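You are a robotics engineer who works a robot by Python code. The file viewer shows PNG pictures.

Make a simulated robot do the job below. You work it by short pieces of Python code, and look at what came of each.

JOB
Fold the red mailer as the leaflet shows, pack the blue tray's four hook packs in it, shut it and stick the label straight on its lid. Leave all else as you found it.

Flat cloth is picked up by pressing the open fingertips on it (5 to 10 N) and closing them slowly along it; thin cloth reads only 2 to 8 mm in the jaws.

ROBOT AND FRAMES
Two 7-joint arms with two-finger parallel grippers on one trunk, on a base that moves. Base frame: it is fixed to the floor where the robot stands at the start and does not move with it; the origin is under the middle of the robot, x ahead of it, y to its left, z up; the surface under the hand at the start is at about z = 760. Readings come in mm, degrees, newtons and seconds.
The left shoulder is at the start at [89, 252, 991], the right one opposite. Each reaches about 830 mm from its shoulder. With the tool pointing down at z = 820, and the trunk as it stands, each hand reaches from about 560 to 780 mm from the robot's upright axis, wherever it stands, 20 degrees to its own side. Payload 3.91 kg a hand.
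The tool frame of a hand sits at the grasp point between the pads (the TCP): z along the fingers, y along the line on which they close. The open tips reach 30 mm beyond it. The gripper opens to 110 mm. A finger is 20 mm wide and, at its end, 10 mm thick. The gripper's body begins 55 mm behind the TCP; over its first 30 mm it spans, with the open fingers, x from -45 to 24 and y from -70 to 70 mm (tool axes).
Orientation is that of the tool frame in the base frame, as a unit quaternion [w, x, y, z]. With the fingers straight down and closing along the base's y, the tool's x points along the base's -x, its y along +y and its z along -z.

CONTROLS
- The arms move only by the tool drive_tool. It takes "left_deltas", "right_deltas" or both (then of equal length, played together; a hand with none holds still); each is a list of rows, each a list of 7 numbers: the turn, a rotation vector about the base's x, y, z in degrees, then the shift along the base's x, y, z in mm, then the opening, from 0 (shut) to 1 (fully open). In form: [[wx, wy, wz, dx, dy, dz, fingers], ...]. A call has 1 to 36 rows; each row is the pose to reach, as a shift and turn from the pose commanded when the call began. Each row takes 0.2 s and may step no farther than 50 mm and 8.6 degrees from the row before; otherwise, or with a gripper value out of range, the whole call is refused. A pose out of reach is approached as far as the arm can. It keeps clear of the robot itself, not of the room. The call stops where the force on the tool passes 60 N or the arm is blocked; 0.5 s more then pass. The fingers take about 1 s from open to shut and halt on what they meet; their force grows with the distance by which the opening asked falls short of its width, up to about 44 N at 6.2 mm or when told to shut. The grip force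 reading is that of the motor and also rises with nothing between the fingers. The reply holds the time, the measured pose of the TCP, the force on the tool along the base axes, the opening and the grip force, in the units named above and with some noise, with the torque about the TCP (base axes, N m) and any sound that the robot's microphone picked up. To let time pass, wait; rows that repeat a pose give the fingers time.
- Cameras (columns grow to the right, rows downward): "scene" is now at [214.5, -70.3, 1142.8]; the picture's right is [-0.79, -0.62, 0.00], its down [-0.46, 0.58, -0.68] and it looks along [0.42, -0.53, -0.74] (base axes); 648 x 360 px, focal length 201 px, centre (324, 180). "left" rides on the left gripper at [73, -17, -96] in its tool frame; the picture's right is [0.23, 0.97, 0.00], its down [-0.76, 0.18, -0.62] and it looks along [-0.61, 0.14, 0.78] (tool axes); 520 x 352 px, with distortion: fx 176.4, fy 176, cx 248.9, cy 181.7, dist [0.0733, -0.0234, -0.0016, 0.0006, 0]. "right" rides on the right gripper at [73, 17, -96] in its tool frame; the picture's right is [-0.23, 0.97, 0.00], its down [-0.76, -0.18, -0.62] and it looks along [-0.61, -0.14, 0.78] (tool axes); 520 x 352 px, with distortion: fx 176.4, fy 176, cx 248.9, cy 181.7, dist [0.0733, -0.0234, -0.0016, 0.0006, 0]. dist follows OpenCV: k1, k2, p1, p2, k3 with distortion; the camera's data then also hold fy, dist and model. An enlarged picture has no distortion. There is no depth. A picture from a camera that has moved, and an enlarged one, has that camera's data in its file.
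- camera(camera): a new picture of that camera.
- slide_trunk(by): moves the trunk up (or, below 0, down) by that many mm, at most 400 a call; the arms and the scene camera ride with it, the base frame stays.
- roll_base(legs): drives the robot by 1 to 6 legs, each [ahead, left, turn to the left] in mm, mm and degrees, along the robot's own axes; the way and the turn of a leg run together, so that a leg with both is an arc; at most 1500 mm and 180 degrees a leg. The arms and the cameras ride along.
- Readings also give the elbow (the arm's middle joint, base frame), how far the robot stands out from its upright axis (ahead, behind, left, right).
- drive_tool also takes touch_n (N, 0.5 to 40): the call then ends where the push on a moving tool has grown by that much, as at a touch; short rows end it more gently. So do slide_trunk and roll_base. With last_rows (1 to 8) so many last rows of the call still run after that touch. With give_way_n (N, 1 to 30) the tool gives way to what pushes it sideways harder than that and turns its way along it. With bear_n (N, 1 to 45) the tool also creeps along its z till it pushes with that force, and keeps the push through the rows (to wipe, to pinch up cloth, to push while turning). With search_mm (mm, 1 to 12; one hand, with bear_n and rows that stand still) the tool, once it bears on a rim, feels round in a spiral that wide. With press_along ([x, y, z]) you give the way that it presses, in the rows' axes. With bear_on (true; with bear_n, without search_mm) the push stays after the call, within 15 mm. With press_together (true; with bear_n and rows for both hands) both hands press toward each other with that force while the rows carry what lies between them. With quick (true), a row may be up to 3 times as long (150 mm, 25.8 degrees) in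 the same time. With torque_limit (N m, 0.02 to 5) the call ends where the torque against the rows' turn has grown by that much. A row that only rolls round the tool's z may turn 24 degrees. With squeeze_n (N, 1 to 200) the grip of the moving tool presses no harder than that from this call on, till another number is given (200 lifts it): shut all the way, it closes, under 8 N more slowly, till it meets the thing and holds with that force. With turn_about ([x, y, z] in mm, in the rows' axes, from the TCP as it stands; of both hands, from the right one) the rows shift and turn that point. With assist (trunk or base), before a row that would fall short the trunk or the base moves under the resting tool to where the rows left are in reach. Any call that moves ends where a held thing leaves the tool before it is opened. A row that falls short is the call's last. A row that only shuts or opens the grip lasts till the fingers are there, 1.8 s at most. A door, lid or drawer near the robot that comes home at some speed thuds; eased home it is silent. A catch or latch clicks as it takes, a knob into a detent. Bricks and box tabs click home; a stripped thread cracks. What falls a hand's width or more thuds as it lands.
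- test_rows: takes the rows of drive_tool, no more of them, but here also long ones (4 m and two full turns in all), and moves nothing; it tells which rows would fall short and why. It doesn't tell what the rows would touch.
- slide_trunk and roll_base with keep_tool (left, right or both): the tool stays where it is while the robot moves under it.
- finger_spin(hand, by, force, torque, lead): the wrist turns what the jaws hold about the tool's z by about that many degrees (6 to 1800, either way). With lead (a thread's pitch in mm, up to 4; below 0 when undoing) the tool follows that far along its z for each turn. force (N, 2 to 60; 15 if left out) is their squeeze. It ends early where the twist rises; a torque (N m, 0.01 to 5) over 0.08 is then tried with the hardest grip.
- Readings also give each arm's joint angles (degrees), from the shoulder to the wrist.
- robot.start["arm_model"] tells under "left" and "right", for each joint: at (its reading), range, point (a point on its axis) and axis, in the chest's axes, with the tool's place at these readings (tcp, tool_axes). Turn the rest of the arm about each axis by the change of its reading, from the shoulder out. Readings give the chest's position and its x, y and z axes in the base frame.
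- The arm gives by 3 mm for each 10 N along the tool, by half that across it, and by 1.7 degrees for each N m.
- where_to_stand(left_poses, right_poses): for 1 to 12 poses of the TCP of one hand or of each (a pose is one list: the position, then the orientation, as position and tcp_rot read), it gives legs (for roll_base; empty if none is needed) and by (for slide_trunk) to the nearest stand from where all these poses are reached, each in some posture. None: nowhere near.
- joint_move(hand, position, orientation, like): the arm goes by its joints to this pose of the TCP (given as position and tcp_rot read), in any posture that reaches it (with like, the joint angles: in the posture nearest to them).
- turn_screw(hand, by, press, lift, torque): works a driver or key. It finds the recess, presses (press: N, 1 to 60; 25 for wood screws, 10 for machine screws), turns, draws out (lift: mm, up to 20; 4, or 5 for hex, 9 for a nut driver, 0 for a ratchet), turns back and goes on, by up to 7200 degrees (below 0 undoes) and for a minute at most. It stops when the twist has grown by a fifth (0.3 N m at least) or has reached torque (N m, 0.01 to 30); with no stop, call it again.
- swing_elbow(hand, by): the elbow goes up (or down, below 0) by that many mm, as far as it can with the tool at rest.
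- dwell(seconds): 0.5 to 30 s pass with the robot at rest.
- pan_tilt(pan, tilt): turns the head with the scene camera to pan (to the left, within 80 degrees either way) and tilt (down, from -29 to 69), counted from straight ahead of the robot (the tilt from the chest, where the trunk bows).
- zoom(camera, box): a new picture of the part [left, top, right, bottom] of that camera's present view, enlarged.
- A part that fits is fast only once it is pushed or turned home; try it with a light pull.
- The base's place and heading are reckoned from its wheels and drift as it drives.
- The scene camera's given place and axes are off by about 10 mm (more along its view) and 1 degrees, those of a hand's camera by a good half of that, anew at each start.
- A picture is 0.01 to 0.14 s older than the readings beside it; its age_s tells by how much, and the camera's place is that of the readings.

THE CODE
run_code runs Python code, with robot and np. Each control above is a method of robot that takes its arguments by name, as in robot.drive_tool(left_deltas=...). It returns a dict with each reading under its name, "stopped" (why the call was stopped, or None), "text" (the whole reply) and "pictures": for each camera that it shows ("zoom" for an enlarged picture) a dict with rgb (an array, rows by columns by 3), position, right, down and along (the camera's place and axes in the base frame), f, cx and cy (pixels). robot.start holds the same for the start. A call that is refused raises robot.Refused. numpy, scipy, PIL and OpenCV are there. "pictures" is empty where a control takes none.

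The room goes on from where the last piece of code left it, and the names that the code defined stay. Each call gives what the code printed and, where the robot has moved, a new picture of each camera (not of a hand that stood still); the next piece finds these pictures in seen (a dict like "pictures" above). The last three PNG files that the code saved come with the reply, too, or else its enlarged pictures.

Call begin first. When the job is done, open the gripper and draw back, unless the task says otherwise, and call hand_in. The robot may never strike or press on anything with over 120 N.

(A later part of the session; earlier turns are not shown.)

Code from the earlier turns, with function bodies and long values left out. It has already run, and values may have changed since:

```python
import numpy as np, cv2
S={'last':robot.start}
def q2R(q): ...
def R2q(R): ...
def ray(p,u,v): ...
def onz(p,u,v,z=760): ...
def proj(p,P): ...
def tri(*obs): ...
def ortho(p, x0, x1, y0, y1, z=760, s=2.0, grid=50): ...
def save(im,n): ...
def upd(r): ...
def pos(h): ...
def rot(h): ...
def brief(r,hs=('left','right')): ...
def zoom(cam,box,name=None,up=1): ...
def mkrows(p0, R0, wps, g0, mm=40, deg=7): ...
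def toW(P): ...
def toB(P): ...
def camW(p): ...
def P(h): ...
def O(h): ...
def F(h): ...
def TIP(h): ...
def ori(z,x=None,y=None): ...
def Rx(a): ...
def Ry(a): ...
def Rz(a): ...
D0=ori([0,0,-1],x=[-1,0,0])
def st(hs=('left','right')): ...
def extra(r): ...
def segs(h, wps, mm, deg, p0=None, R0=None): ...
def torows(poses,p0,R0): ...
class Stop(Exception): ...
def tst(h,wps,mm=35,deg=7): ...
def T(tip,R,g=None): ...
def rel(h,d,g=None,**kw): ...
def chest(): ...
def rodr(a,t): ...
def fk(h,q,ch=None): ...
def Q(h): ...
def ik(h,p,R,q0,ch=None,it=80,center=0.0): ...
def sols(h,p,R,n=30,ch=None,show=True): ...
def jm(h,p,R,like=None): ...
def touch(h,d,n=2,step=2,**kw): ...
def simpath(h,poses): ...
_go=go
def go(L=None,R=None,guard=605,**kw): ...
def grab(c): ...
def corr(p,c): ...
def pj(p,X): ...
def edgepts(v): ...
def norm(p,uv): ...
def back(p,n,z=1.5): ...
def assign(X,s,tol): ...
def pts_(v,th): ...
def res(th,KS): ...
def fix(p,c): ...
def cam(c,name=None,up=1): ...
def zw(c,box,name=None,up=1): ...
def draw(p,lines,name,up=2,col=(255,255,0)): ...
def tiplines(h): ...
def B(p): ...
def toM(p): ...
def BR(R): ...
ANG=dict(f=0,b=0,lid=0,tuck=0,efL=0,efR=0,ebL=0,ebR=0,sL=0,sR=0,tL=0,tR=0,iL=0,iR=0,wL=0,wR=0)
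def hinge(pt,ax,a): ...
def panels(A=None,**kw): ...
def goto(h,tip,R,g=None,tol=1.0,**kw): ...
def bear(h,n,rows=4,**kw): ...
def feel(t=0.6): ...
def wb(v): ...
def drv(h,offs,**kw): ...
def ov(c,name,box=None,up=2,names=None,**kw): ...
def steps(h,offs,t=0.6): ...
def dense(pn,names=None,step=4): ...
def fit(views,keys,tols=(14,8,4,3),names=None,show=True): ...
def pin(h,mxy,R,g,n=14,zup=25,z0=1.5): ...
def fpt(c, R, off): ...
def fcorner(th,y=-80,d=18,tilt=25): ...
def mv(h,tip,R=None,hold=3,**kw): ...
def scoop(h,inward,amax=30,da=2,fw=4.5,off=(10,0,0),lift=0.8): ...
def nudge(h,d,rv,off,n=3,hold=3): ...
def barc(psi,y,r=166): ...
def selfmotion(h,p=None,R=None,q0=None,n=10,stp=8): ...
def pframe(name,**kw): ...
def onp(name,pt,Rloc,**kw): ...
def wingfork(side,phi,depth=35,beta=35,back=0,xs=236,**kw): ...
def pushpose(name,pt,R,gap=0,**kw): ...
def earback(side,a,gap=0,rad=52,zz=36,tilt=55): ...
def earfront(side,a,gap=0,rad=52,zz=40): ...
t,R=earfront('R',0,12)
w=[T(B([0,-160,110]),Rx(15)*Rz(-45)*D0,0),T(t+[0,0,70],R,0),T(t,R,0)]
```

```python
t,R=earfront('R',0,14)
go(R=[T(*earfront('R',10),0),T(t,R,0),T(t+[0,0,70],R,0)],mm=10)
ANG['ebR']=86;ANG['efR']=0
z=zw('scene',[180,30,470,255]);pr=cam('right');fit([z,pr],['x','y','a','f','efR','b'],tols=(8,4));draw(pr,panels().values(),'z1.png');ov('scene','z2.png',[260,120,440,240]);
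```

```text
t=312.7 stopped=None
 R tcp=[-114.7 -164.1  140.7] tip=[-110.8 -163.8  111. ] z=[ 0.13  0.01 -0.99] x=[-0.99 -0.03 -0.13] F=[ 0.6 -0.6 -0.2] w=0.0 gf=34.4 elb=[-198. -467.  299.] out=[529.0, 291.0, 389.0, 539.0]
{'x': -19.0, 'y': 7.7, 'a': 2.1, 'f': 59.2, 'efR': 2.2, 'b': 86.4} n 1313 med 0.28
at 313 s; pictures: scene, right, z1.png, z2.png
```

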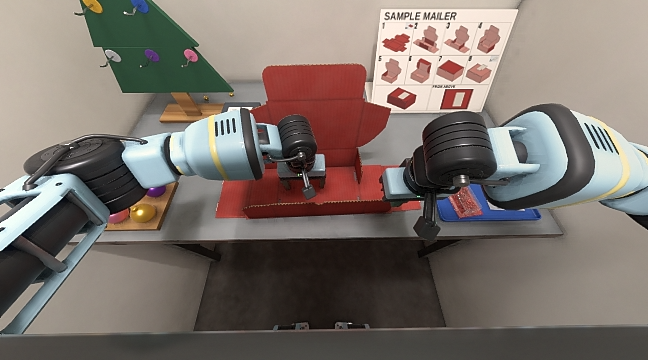

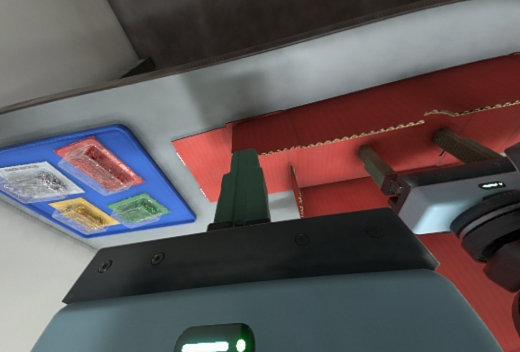

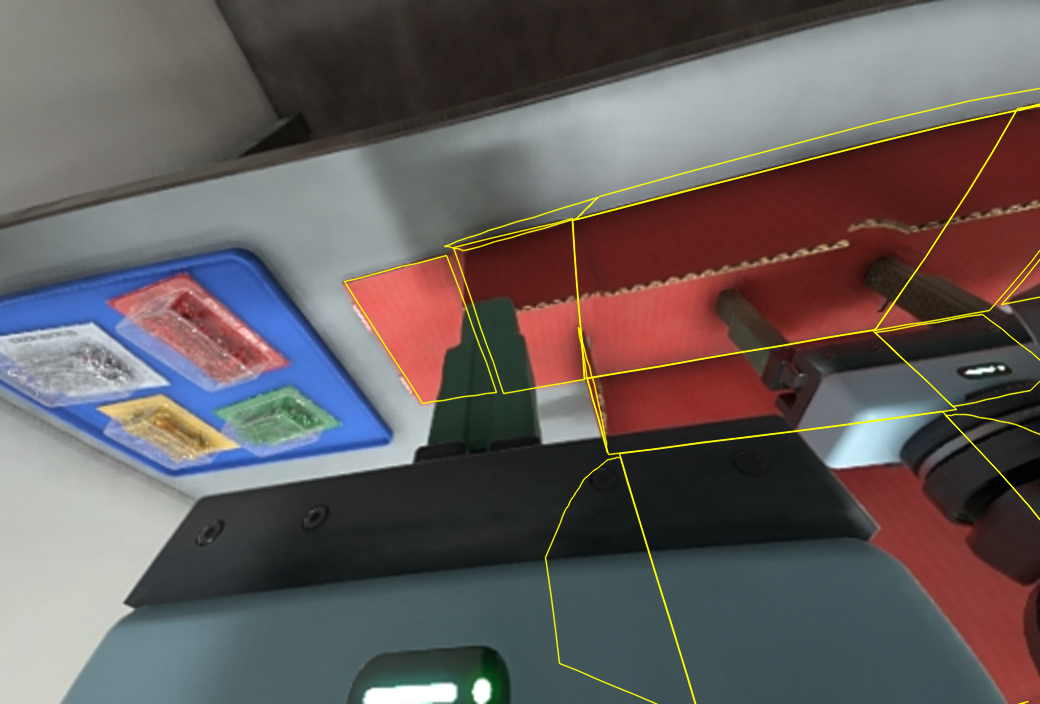

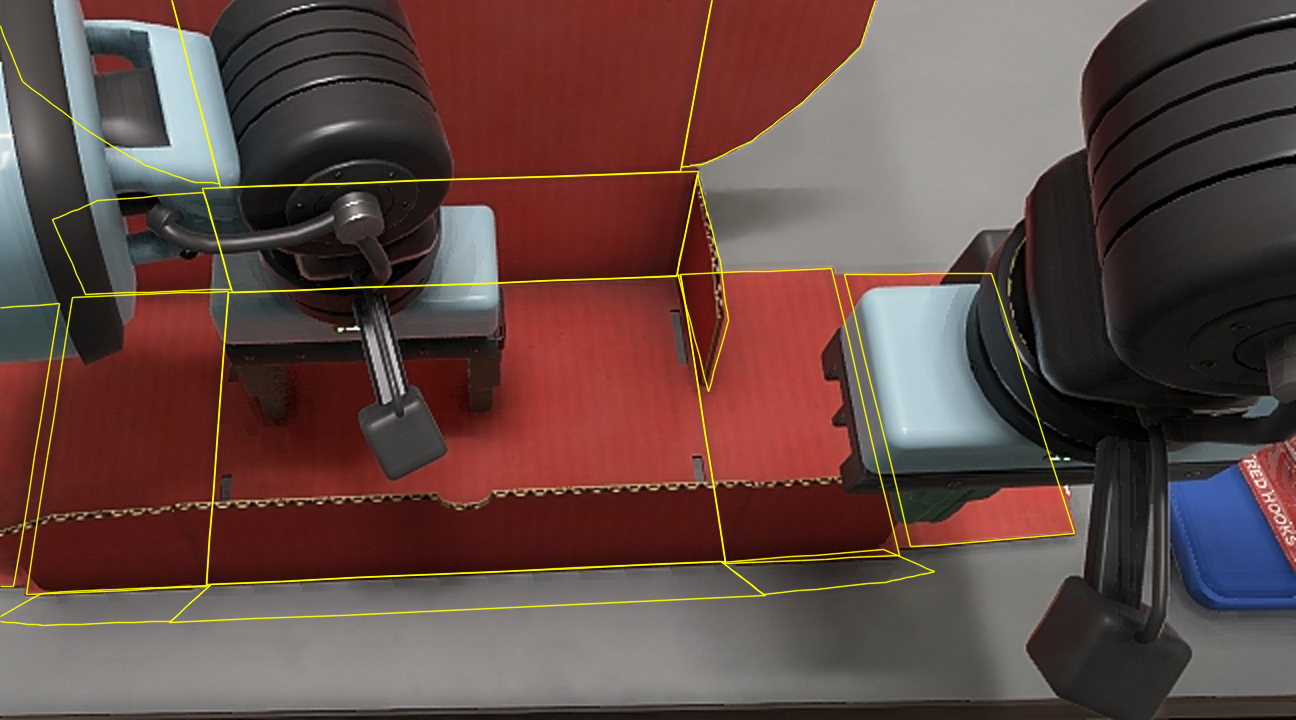

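```python
ANG.update(f=92,efR=1,ebR=86.5)
def earfork(side,a,back=0,rad=45,zz=45):
    s=1 if side=='L' else -1
    Rl=ori([1,0,0],x=[0,-s,0])
    tip,R=onp('ef'+side,[-79-zz,s*(115.3+rad),0],Rl,**{'ef'+side:a,'f':90})
    return tip-back*R.apply([0,0,1]),R
w=[T(*earfork('R',0,55),0.25),T(*earfork('R',0),0.25)]
if tst('right',w):
    go(R=w[:1]);go(R=w[1:],mm=10,quiet=True);go(R=[(None,None,0.03)]*4)
    for a in(15,35,55,75,95,115,127,137):
        print(a,end=' ');mv('right',*earfork('R',a),hold=2,deg=5)
        if np.linalg.norm(F('right'))>12: break
    ov('right','z1.png',efR=a);ov('scene','z2.png',[260,120,440,240],efR=a);st()
```

```text
right every row is in reach
t=315.7 stopped=None
 R tcp=[ -93.2 -153.2  131.3] tip=[ -93.2 -153.1  101.3] z=[-0.  0. -1.] x=[-0.04  1.    0.  ] F=[0.2 1.1 0.7] w=27.5 gf=0.0 elb=[-185. -442.  268.] out=[529.0, 291.0, 389.0, 517.0]
t=318.4 stopped=None
 R tcp=[ -91.7 -155.3   76.2] tip=[ -91.7 -155.5   46.2] z=[ 0.   -0.01 -1.  ] x=[-0.03  1.   -0.01] F=[-2.7  0.7 -0.6] w=2.9 gf=3.2 elb=[-198. -440.  242.] out=[529.0, 291.0, 389.0, 516.0]
15 tip [ -80.  -152.8   46.5] F [-1.3  0.4  2.9] other [-0.   0.7 25.7] None
35 tip [ -65.9 -146.4   45.2] F [-0.3  1.2  0.9] other [-0.4  1.2 25.6] None
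55 tip [ -56.5 -134.4   46.8] F [ 0.1 -0.8  1.4] other [-0.7  1.5 26.1] None
75 tip [ -50.  -118.9   45.8] F [ 0.  -0.4  1.2] other [-0.4  1.1 26.1] None
95 tip [ -50.2 -105.9   44.1] F [0.9 0.5 2.7] other [-0.2  1.  26.2] None
115 tip [-54.2 -92.8  44.4] F [-2.4  0.9 -0.5] other [-0.   1.5 25.5] None
127   >> stopped in row 4 (right hand): the held thing left the tool; the commanded pose is now the measured one
tip [-56.2 -83.8  46.2] F [1.  0.2 1.1] other [ 0.5  0.7 25.8] stopped in row 4 (right hand): the held thing left the tool; the commanded pose is now the measured one
Traceback (most recent call last):
  File "code66", line 12, in <module>
    print(a,end=' ');mv('right',*earfork('R',a),hold=2,deg=5)
                     ~~^^^^^^^^^^^^^^^^^^^^^^^^^^^^^^^^^^^^^^
  File "code31", line 12, in mv
    if r['stopped'] and 'touch_n' not in kw: raise Stop(r['stopped'])
                                             ^^^^^^^^^^^^^^^^^^^^^^^^
Stop: stopped in row 4 (right hand): the held thing left the tool; the commanded pose is now the measured one
at 328 s; pictures: scene, right
```

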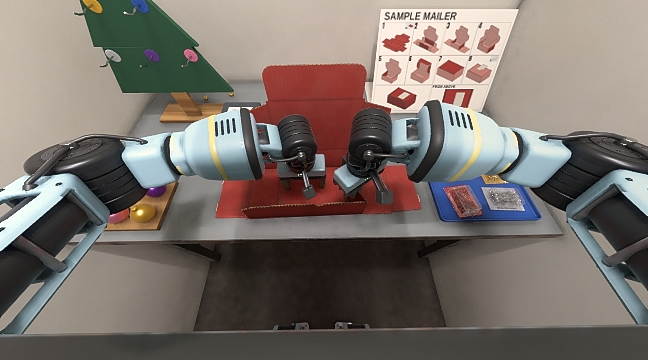

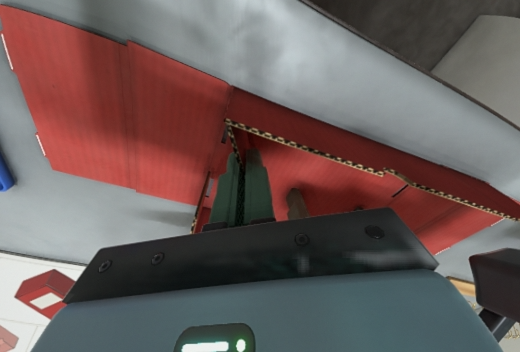

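```python
def mvf(h,t,R,**kw):
    for i in range(4):
        try: return mv(h,t,R,**kw)
        except Stop as e:
            if 'held thing' not in str(e): raise
mvf('right',*earfork('R',136),hold=2,deg=5)
ov('right','z1.png',[100,60,400,260],efR=134,f=90)
go(R=[(None,None,0.18)]*3,ok=True,quiet=True)
go(R=[T(*earfork('R',a),0.18) for a in(120,105,90)],mm=10,deg=6,ok=True,quiet=True)
go(R=[T(*earfork('R',90,70),0.18)],mm=12)
ANG.update(efR=90,f=90.5)
ov('right','z3.png',[100,20,400,220]);ov('scene','z2.png',[260,120,440,240]);
```

```text
tip [-63.4 -77.2  46.4] F [1.7 1.7 2.5] other [-0.3  0.8 25.9] None
t=334.9 stopped=None
 R tcp=[ -49.  -108.9  145.4] tip=[ -48.8 -108.7  115.4] z=[ 0.01  0.01 -1.  ] x=[-1.   -0.04 -0.01] F=[-0.2  0.1 -0.1] w=20.1 gf=0.0 elb=[-148. -403.  304.] out=[529.0, 291.0, 389.0, 471.0]
at 335 s; pictures: scene, right, z1.png, z3.png, z2.png
```

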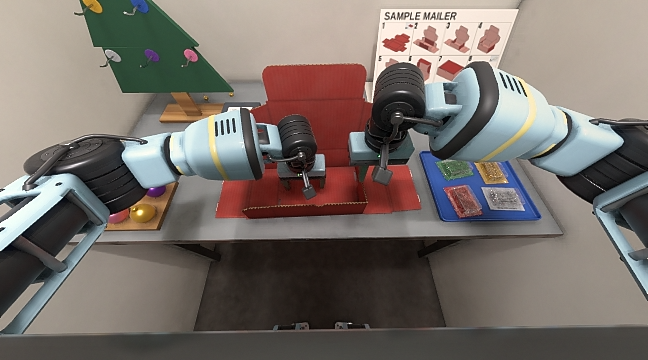

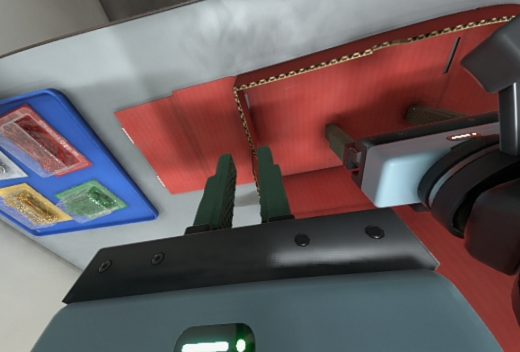

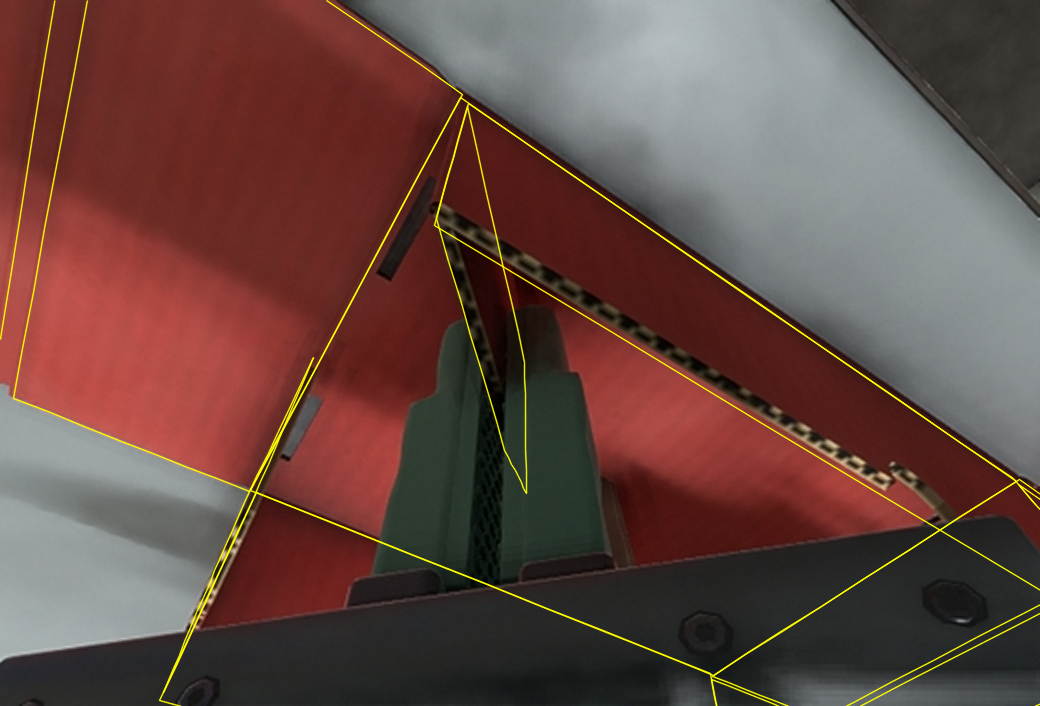

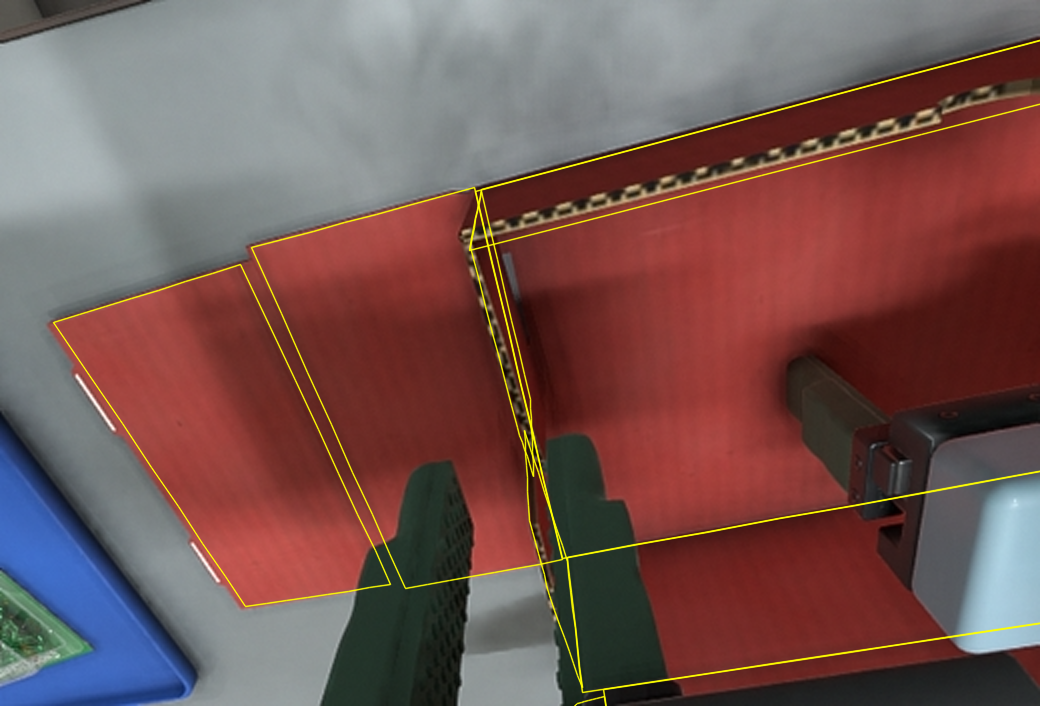

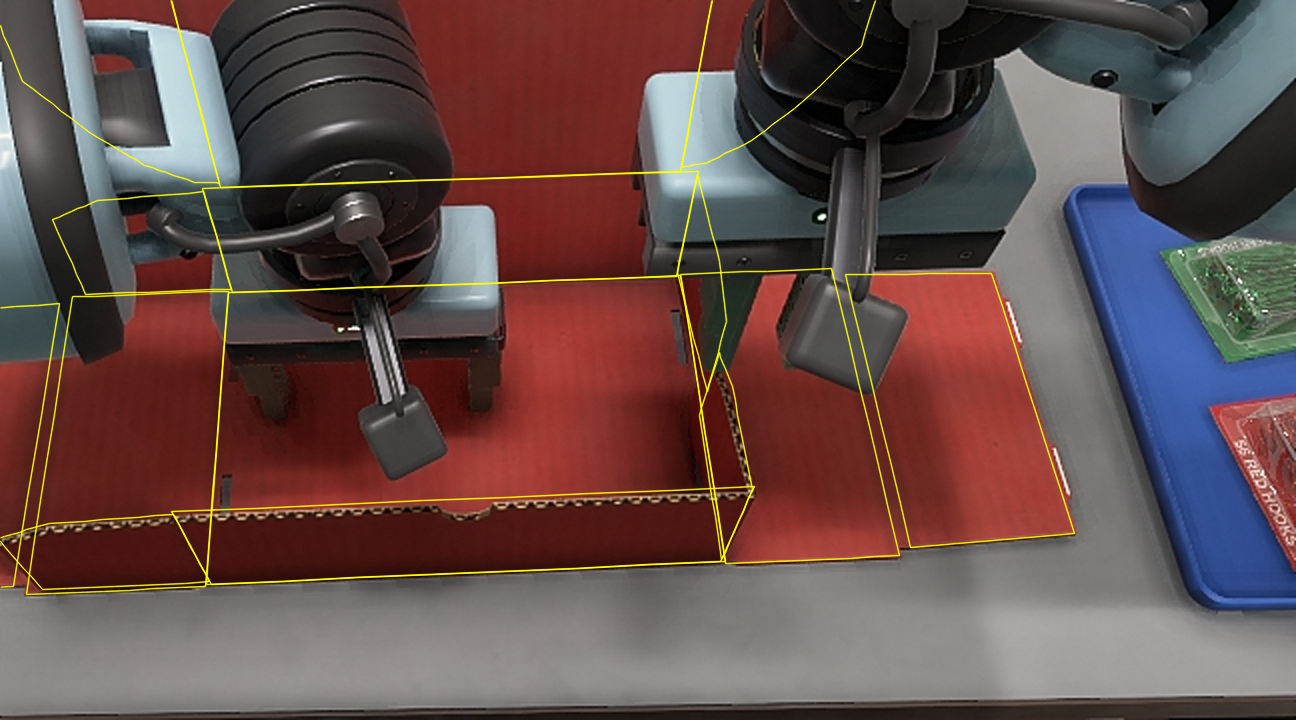

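```python
ANG.update(efR=91,f=89)
go(L=[T(B([10,42,110]),BR(Ry(-4)*D0),0.8),T([-40,190,170],D0,0.8)],mm=25)
go(R=[T(B([8,-38,115]),BR(Ry(-4)*D0),0.8)],quiet=True)
pin('right',[12,-38],BR(Ry(-4)*D0),0.8,n=26,zup=20,z0=2.5)
z=zw('scene',[180,30,470,255]);pl=cam('left','l.png',2);fit([z,pl],['x','y','a','b'],tols=(8,4))
zs=zw('scene',[60,70,290,240],'z2.png',2)
```

```text
t=337.6 stopped=None
 L tcp=[-40.7 191.2 188.1] tip=[-40.7 191.1 158.1] z=[ 0. -0. -1.] x=[-1.  0. -0.] F=[-0.5  0.6 -0.2] w=87.5 gf=0.0 elb=[-177.  470.  338.] out=[505.0, 290.0, 532.0, 470.0]
  >> stopped in row 4 (right hand): the force on the tool changed by as much as was asked; the commanded pose now lies on the row's line, as far along as the tool got
t=341.8 stopped=stopped in row 4 (right hand): the force on the tool changed by as much as was asked; the commanded pose now lies on the row's line, as far along as the tool got
 R tcp=[ -6.7 -29.8  33.7] tip=[ -4.5 -29.6   3.8] z=[ 0.07  0.01 -1.  ] x=[-1.   -0.03 -0.07] F=[ 0.3 -0.8  0.5] w=88.0 gf=0.0 elb=[-131. -318.  255.] out=[532.0, 290.0, 531.0, 381.0]
t=343.0 stopped=None
 R tcp=[ -6.6 -29.7  33.2] tip=[ -4.5 -29.6   3.3] z=[ 0.07  0.   -1.  ] x=[-1.   -0.04 -0.07] F=[-2.8 -4.5 25.7] w=88.0 gf=0.8 elb=[-130. -316.  255.] out=[532.0, 291.0, 531.0, 380.0]
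{'x': -20.0, 'y': 8.2, 'a': 2.1, 'b': 86.4} n 1268 med 0.47
at 343 s; pictures: scene, right, left, l.png, z2.png
```

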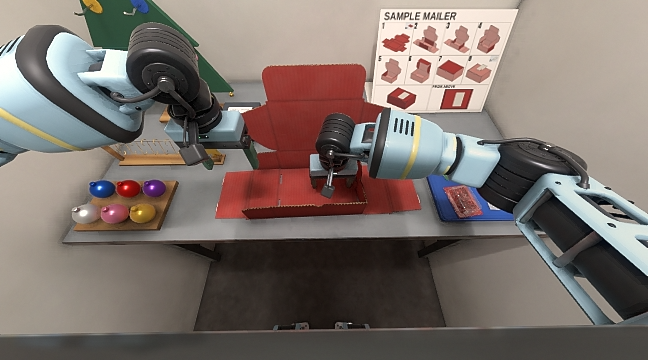

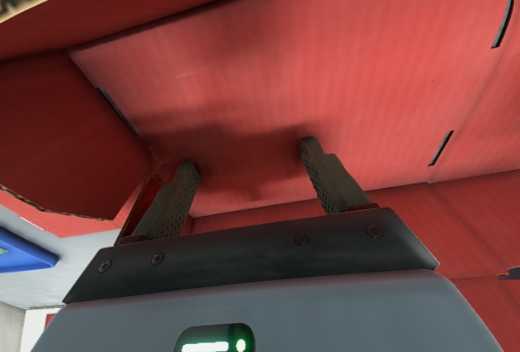

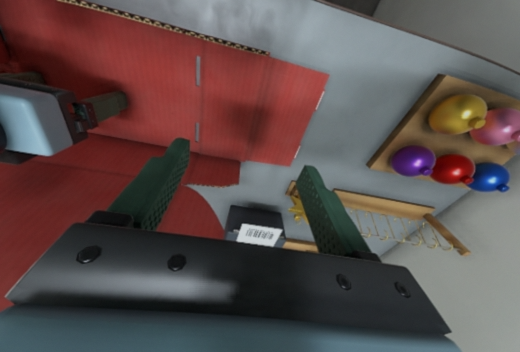

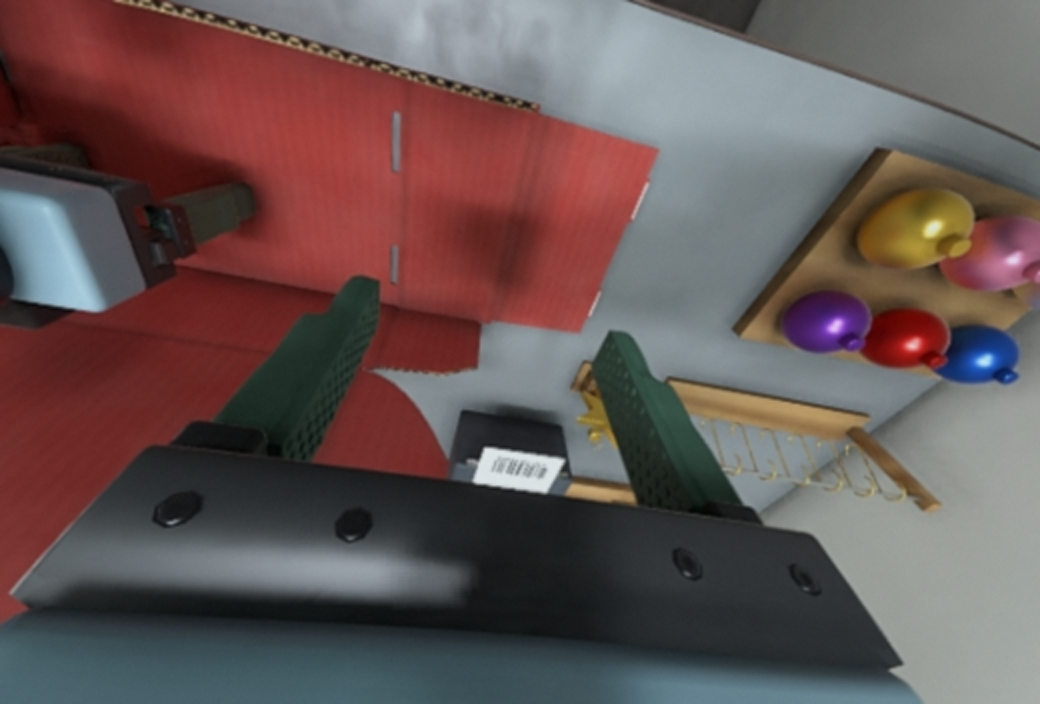

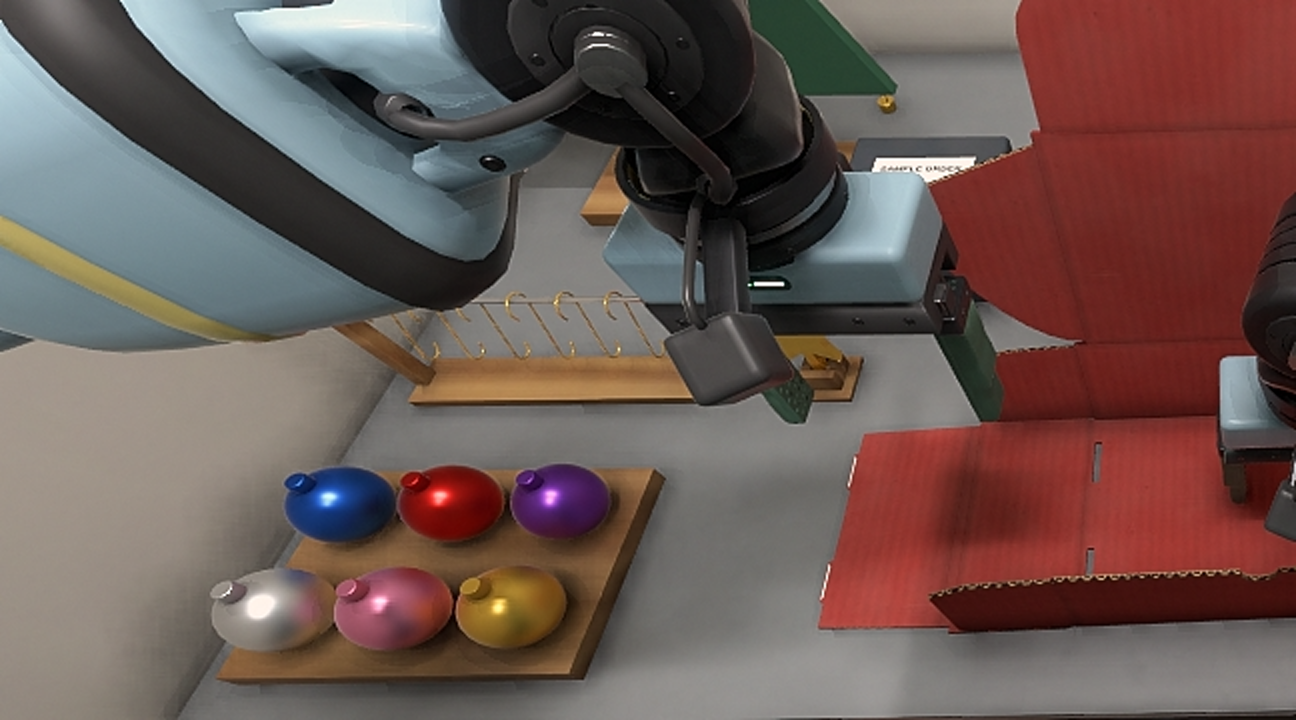

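```python
go(L=[T([-60,215,260],D0,1)],quiet=True)
pa=zw('left',[215,130,365,230],'z1.png',2)
go(L=[T([20,150,330],Ry(8)*D0,1)],quiet=True)
pb=zw('scene',[150,85,270,175],'z2.png',2)
st()
```

```text
t=346.3 stopped=None
 L tcp=[ 20.  149.4 358.7] tip=[ 15.7 149.4 329. ] z=[-0.14  0.   -0.99] x=[-0.99  0.    0.14] F=[ 0.   0.  -0.1] w=109.5 gf=0.1 elb=[-144.  380.  484.]
 R tcp=[ -6.5 -29.5  33.2] tip=[ -4.4 -29.5   3.3] z=[ 0.07  0.   -1.  ] x=[-1.   -0.04 -0.07] F=[-2.7 -4.3 24.2] w=88.0 gf=0.2 elb=[-133. -314.  252.] out=[603.0, 291.0, 446.0, 380.0]
at 346 s; pictures: scene, left, z1.png, z2.png
```

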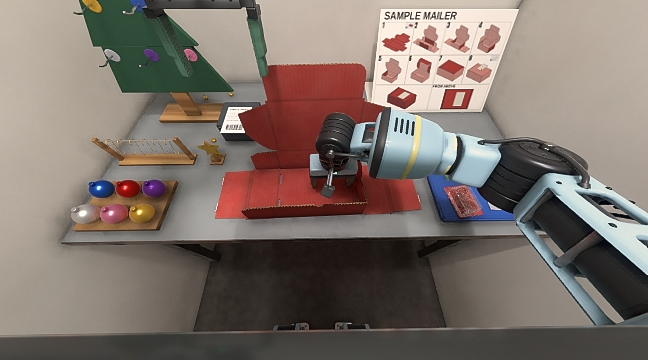

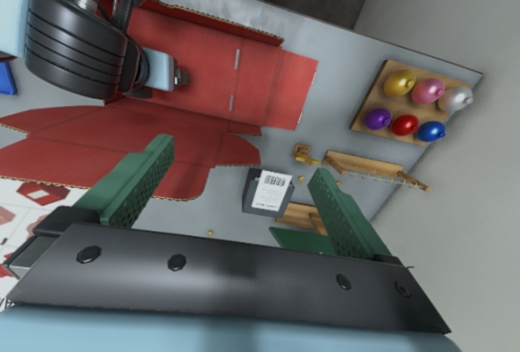

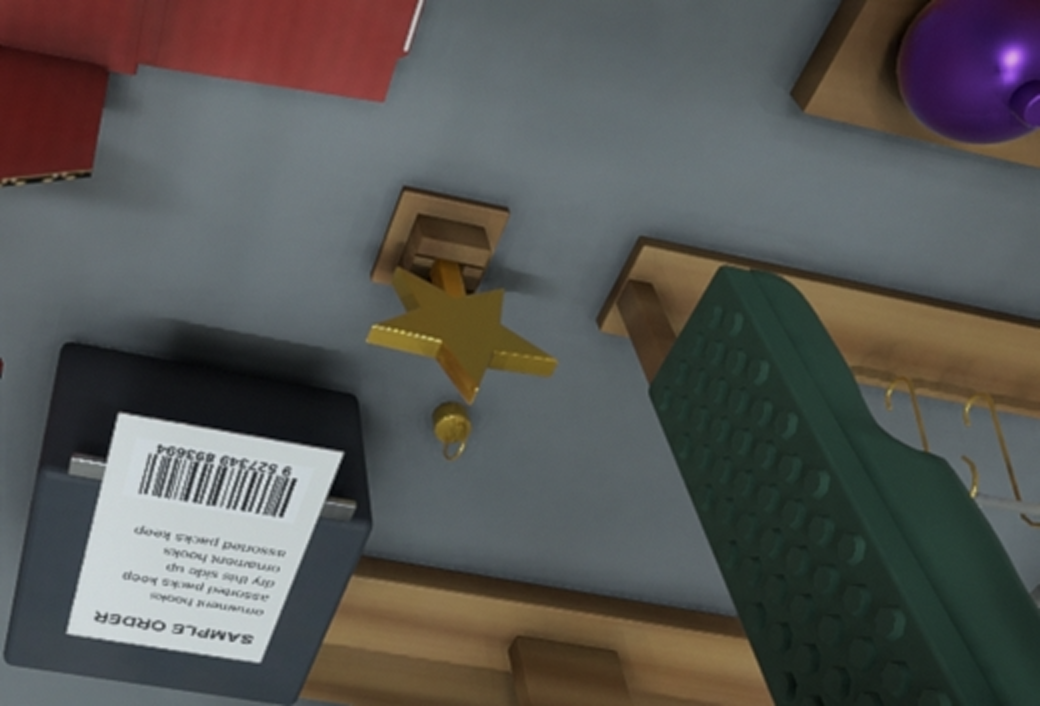

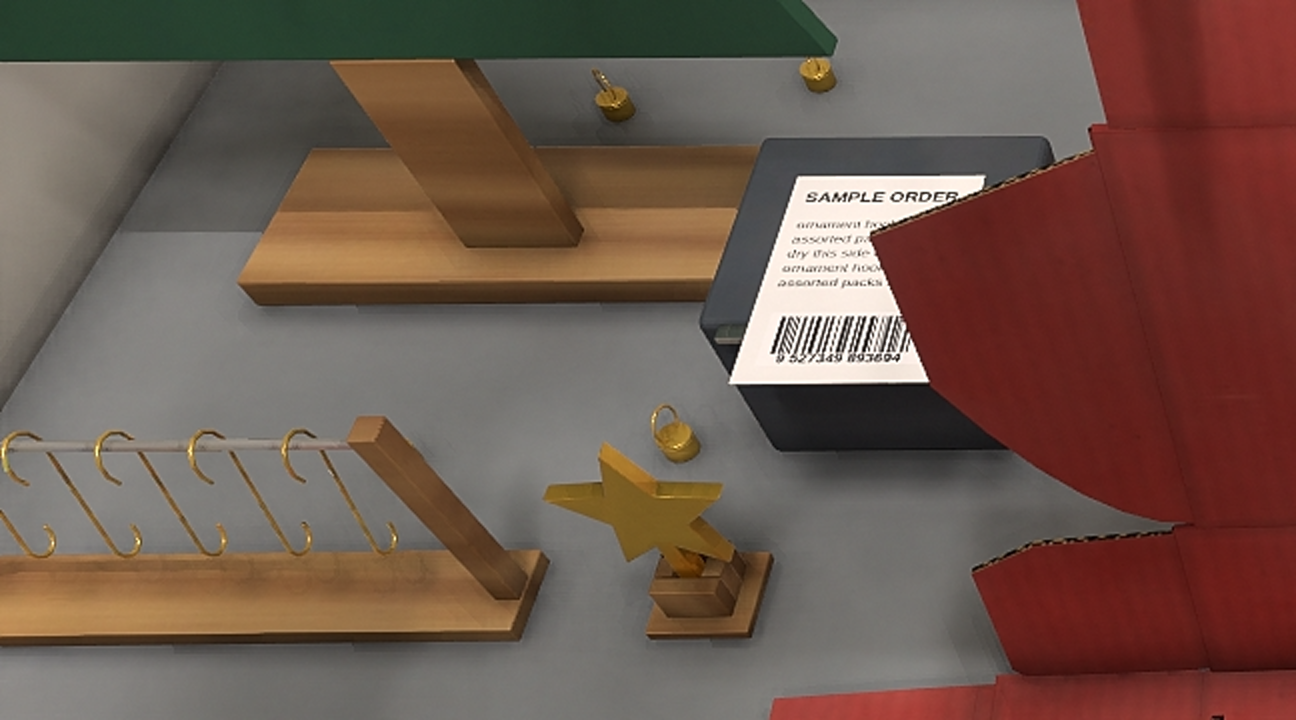

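```python
def t2(*o): 
    X,e=tri(*[(p,(u+.5)/2-.5,(v+.5)/2-.5) for p,u,v in o]);return X,np.round(e,1)
for n,a,b in[('star top',(470,392),(600,455)),('star r',(372,326),(718,497)),('star l',(555,362),(543,498)),('label nl',(344,451),(729,384)),('label fl',(261,662),(798,176)),('label fr',(66,633),(985,176)),('disp base nl',(357,396),(779,450))]:
    print(n,*t2((pa,*a),(pb,*b)))
for zt in(76,): print(onz(pa,119/2,412/2,zt))
```

```text
star top [ 87.6 324.9  90.1] [0.8 0.8]
star r [ 89.3 296.2  64.4] [0.2 0.2]
star l [ 87.7 357.4  66.4] [0.2 0.2]
label nl [136.  300.2  73. ] [0.1 0.1]
label fl [251.3 301.   72.9] [0. 0.]
label fr [248.9 223.9  74.9] [0.3 0.3]
disp base nl [173.4 322.3  -4.9] [0. 0.]
[134.2 223.7  76. ]
at 346 s; pictures: none, as the robot has not moved
```

```python
def earbackL(a,gap=0,rad=55,zz=40):
    s=1;yaw=np.interp(a,[0,90,130],[-20,-16,-18]);tilt=np.interp(a,[0,60],[47,55])
    R=BR(Rz(-s*yaw)*Rx(-s*tilt)*Rz(s*90)*D0)
    return pushpose('ebL',[79+zz,s*(115.3+rad)],R,gap,ebL=a)
t,R=earbackL(0,9);zt=R.apply([0,0,1]);print(t,zt)
w=[T([-60,200,230],Rz(45)*D0,0),T([-30,235,150],R,0),T(t-45*zt+[-25,10,25],R,0)]
print(simpath('left',segs('left',w,35,7)))
if tst('left',w):
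    go(R=None,L=w);print(Q('left'))
    ov('left','z1.png');zw('scene',[120,80,340,230],'z2.png',2)
```

```text
[ 75.8 182.   39.4] [ 0.3 -0.7 -0.7]
(np.float64(641.8437156297907), np.float64(13.59869007146446), np.float64(0.00013829889256994148), array([ 107.5,   63. , -101.8,  101.7,  -61. ,   33.7,  -51.9]))
left every row is in reach
Traceback (most recent call last):
  File "code71", line 10, in <module>
    go(R=None,L=w);print(Q('left'))
    ~~^^^^^^^^^^^^
  File "code19", line 12, in go
    if mx>guard: raise Stop('%s elbow would stand out %.0f'%(h,mx))
                 ^^^^^^^^^^^^^^^^^^^^^^^^^^^^^^^^^^^^^^^^^^^^^^^^^^
Stop: left elbow would stand out 642
at 346 s; pictures: scene
```

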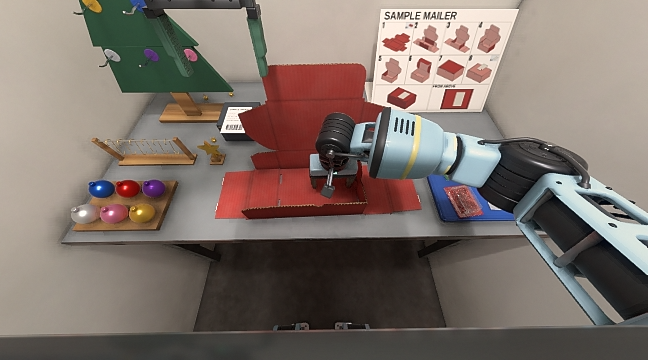

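```python
def elb(h): return toW(S['last'][h+'_elbow'])
def travel(h,wps,lim=585,mm=30,zmin=175,quiet=False):
    ps=segs(h,wps,mm,7);k=h[0].upper();i=0
    while i<len(ps):
        n=4
        for tries in range(4):
            mx=simpath(h,ps[i:i+n])[0]
            if mx<=lim or elb(h)[2]<zmin+20: break
            r=upd(robot.swing_elbow(hand=h,by=-float(min(45,elb(h)[2]-zmin))));extra(r)
            if r['stopped']: raise Stop(r['stopped'])
        if mx>612: raise Stop('elbow %.0f at %s'%(mx,elb(h)))
        r=_go(**{k:ps[i:i+n]},mm=45,deg=8.4,quiet=True);i+=n
        if 'out of reach' in r['text']: st((h,));raise Stop('reach')
    if not quiet: st((h,))
travel('left',w);print(Q('left'))
ov('left','z1.png');zw('scene',[120,80,340,230],'z2.png',2);
```

```text
>> left hand out of reach, approached as far as the arm can: row 1
t=360.7 stopped=None
 L tcp=[ 29.  242.9 114.3] tip=[ 37.3 222.7  93.8] z=[ 0.28 -0.68 -0.68] x=[ 0.26 -0.63  0.73] F=[ 0.6  0.7 -0.4] w=0.0 gf=32.6 elb=[-303.  445.  138.] out=[570.0, 291.0, 516.0, 380.0]
[  49.1   35.6  -12.3  101.8 -104.4   81.4  -44.2]
at 361 s; pictures: scene, left, z1.png, z2.png
```

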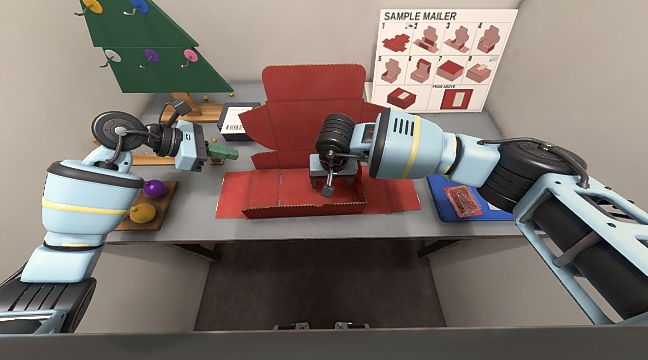

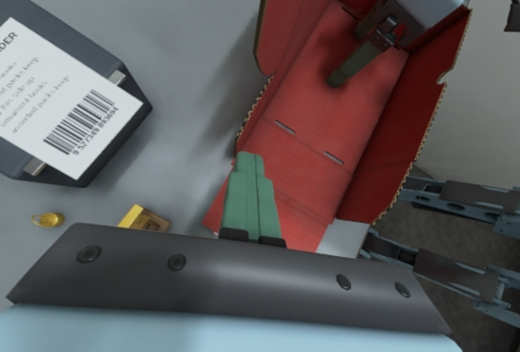

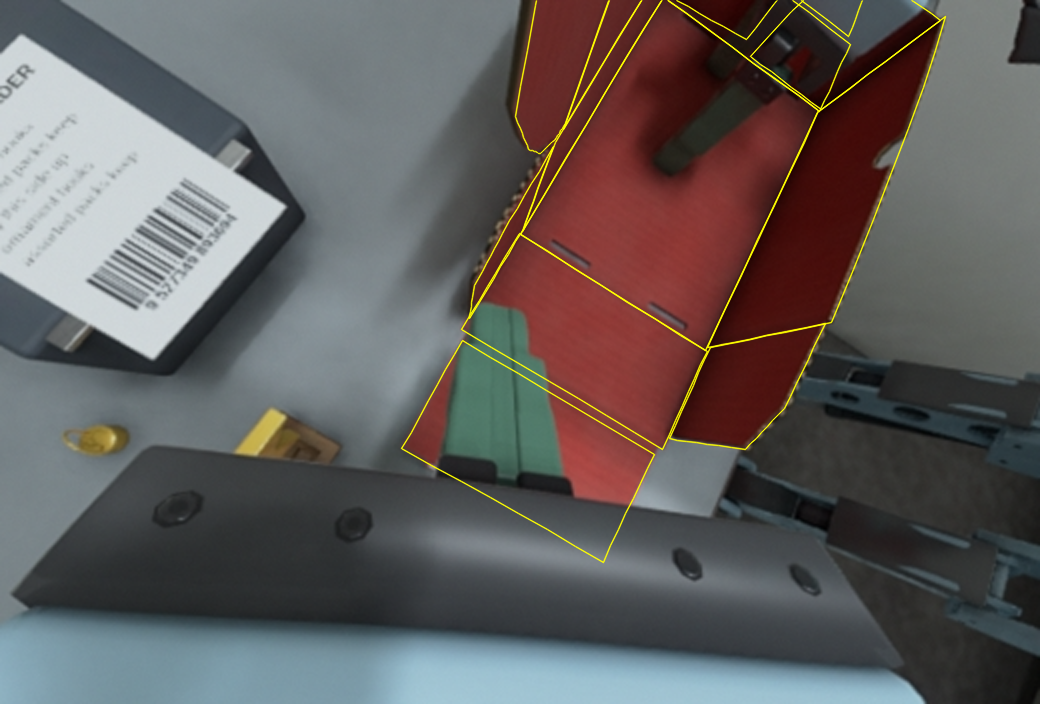

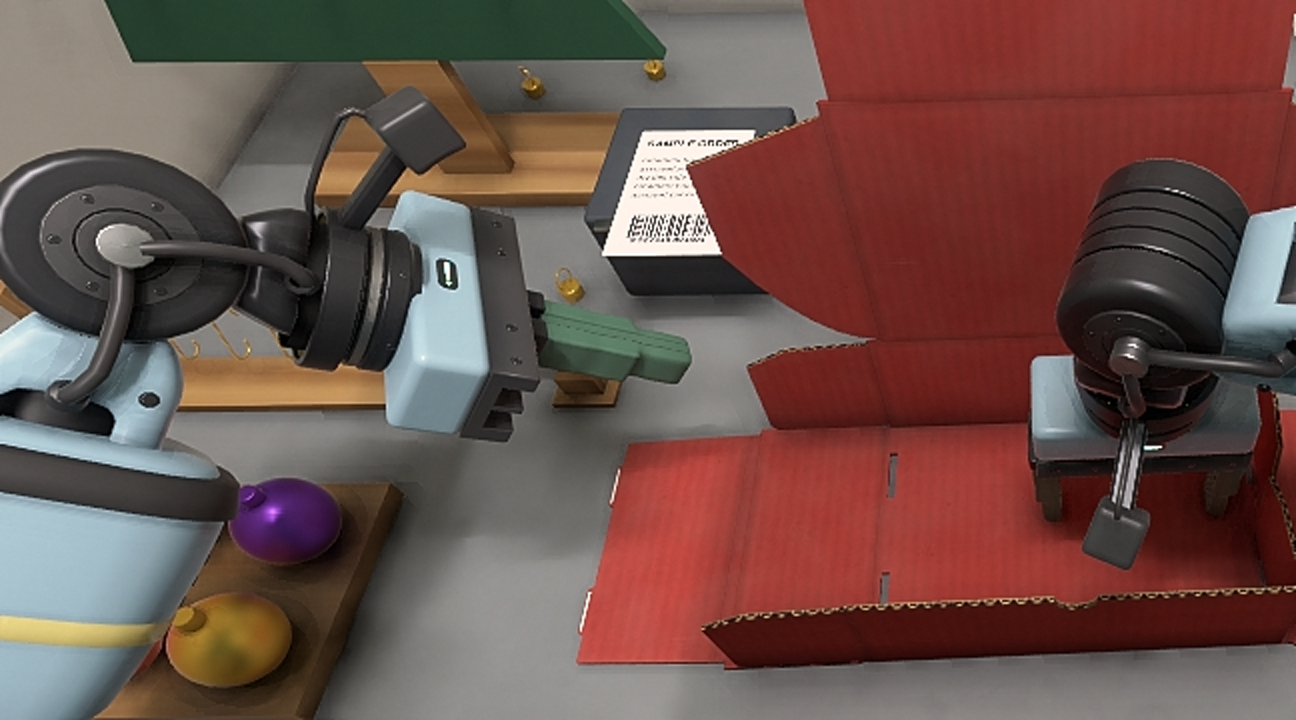

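```python
r=upd(robot.swing_elbow(hand='left',by=75));extra(r);st(('left',))
t,R=earbackL(0,9);zt=R.apply([0,0,1])
go(L=[T(t-35*zt+[5,0,5],R,0),T(t,R,0)],mm=10)
ov('left','z1.png')
if np.linalg.norm(F('left'))<3:
    for a in(10,30,50,70,90,110,122,132):
        print(a,end=' ');mv('left',*earbackL(a),hold=2)
        if np.linalg.norm(F('left'))>9 or S['last']['stands out'][2]>610: break
    ov('scene','z2.png',[200,120,380,240],ebL=a);st()
```

```text
t=362.0 stopped=None
 L tcp=[ 28.7 242.6 114.8] tip=[ 37.  222.3  94.3] z=[ 0.28 -0.68 -0.68] x=[ 0.26 -0.63  0.73] F=[-0.2  0.9 -0.3] w=0.0 gf=33.5 elb=[-293.  512.  214.] out=[570.0, 291.0, 586.0, 380.0]
t=364.2 stopped=None
 L tcp=[ 68.9 205.1  62.5] tip=[ 77.3 184.9  42. ] z=[ 0.28 -0.67 -0.68] x=[ 0.26 -0.63  0.73] F=[1.4 4.4 8.4] w=0.0 gf=32.9 elb=[-261.  465.  184.] out=[609.0, 291.0, 540.0, 380.0]
at 364 s; pictures: scene, left, z1.png
```

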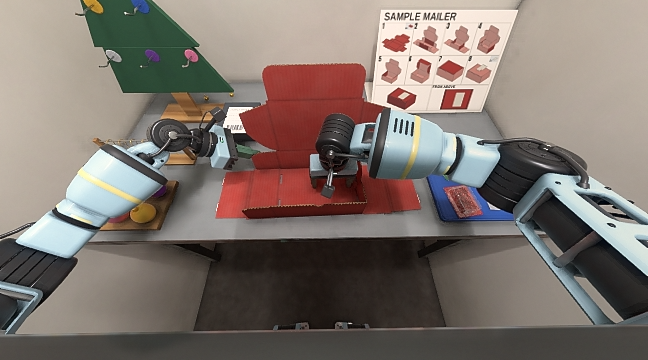

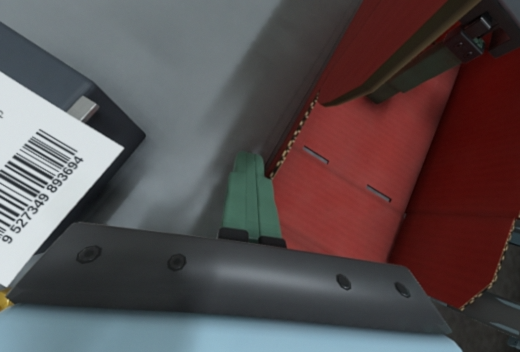

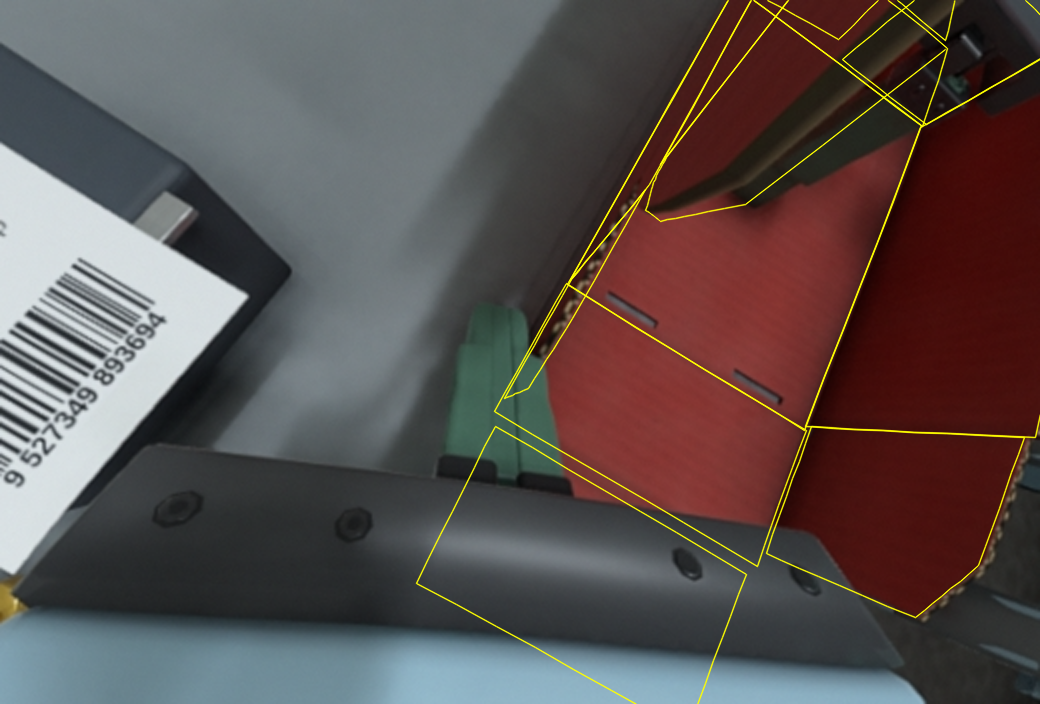

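```python
rel('left',-10*zt+[2,0,0],mm=5)
if np.linalg.norm(F('left'))<3:
    for a in(10,30,50,70,90,110,122,132):
        print(a,end=' ');mv('left',*earbackL(a,rad=np.interp(a,[0,60],[60,54]),zz=44),hold=2)
        if np.linalg.norm(F('left'))>9 or S['last']['stands out'][2]>610: break
    ov('scene','z2.png',[200,120,380,240],ebL=a);st()
```

```text
t=364.9 stopped=None
 L tcp=[ 67.8 208.1  64. ] tip=[ 76.1 187.8  43.5] z=[ 0.28 -0.67 -0.68] x=[ 0.26 -0.63  0.73] F=[ 0.6 -0.9 -0.2] w=0.0 gf=33.0 elb=[-264.  469.  185.] out=[608.0, 291.0, 543.0, 379.0]
10 tip [ 56.  186.2  46.1] F [ 0.1  0.1 -0.2] other [-1.3 -4.1 26.3] None
30 tip [ 36.2 180.4  45.3] F [0.9 1.  1.2] other [-1.3 -4.  25.8] None
50 tip [ 22.2 170.   48.1] F [1.1 0.2 0.3] other [-1.3 -3.7 25.8] None
70 tip [  9.7 155.9  47.2] F [1.4 0.9 0.4] other [-0.8 -3.5 25.9] None
90 tip [  4.8 133.6  47. ] F [ 0.7  0.6 -0.2] other [-1.3 -3.4 26.2] None
110 tip [  3.6 111.7  49.5] F [ 0.4  0.5 -0.4] other [-1.1 -4.  26.1] None
122 tip [ 10.1 102.4  47.5] F [-0.   1.4  0.8] other [-1.  -3.6 26.2] None
132 tip [10.  94.5 47.2] F [-0.1  1.9  0.2] other [-1.2 -4.2 25.7] None
t=373.2 stopped=None
 L tcp=[  1.4 117.5  64.4] tip=[10.  94.5 47.2] z=[ 0.28 -0.77 -0.57] x=[ 0.2  -0.54  0.82] F=[0.5 1.1 0.7] w=0.0 gf=33.3 elb=[-292.  458.  156.]
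 R tcp=[ -6.  -29.9  32.3] tip=[ -3.9 -29.8   2.4] z=[ 0.07  0.   -1.  ] x=[-1.   -0.04 -0.07] F=[-1.4 -3.5 25.7] w=88.0 gf=0.1 elb=[-132. -315.  256.] out=[541.0, 291.0, 533.0, 379.0]
at 373 s; pictures: scene, left, z2.png
```

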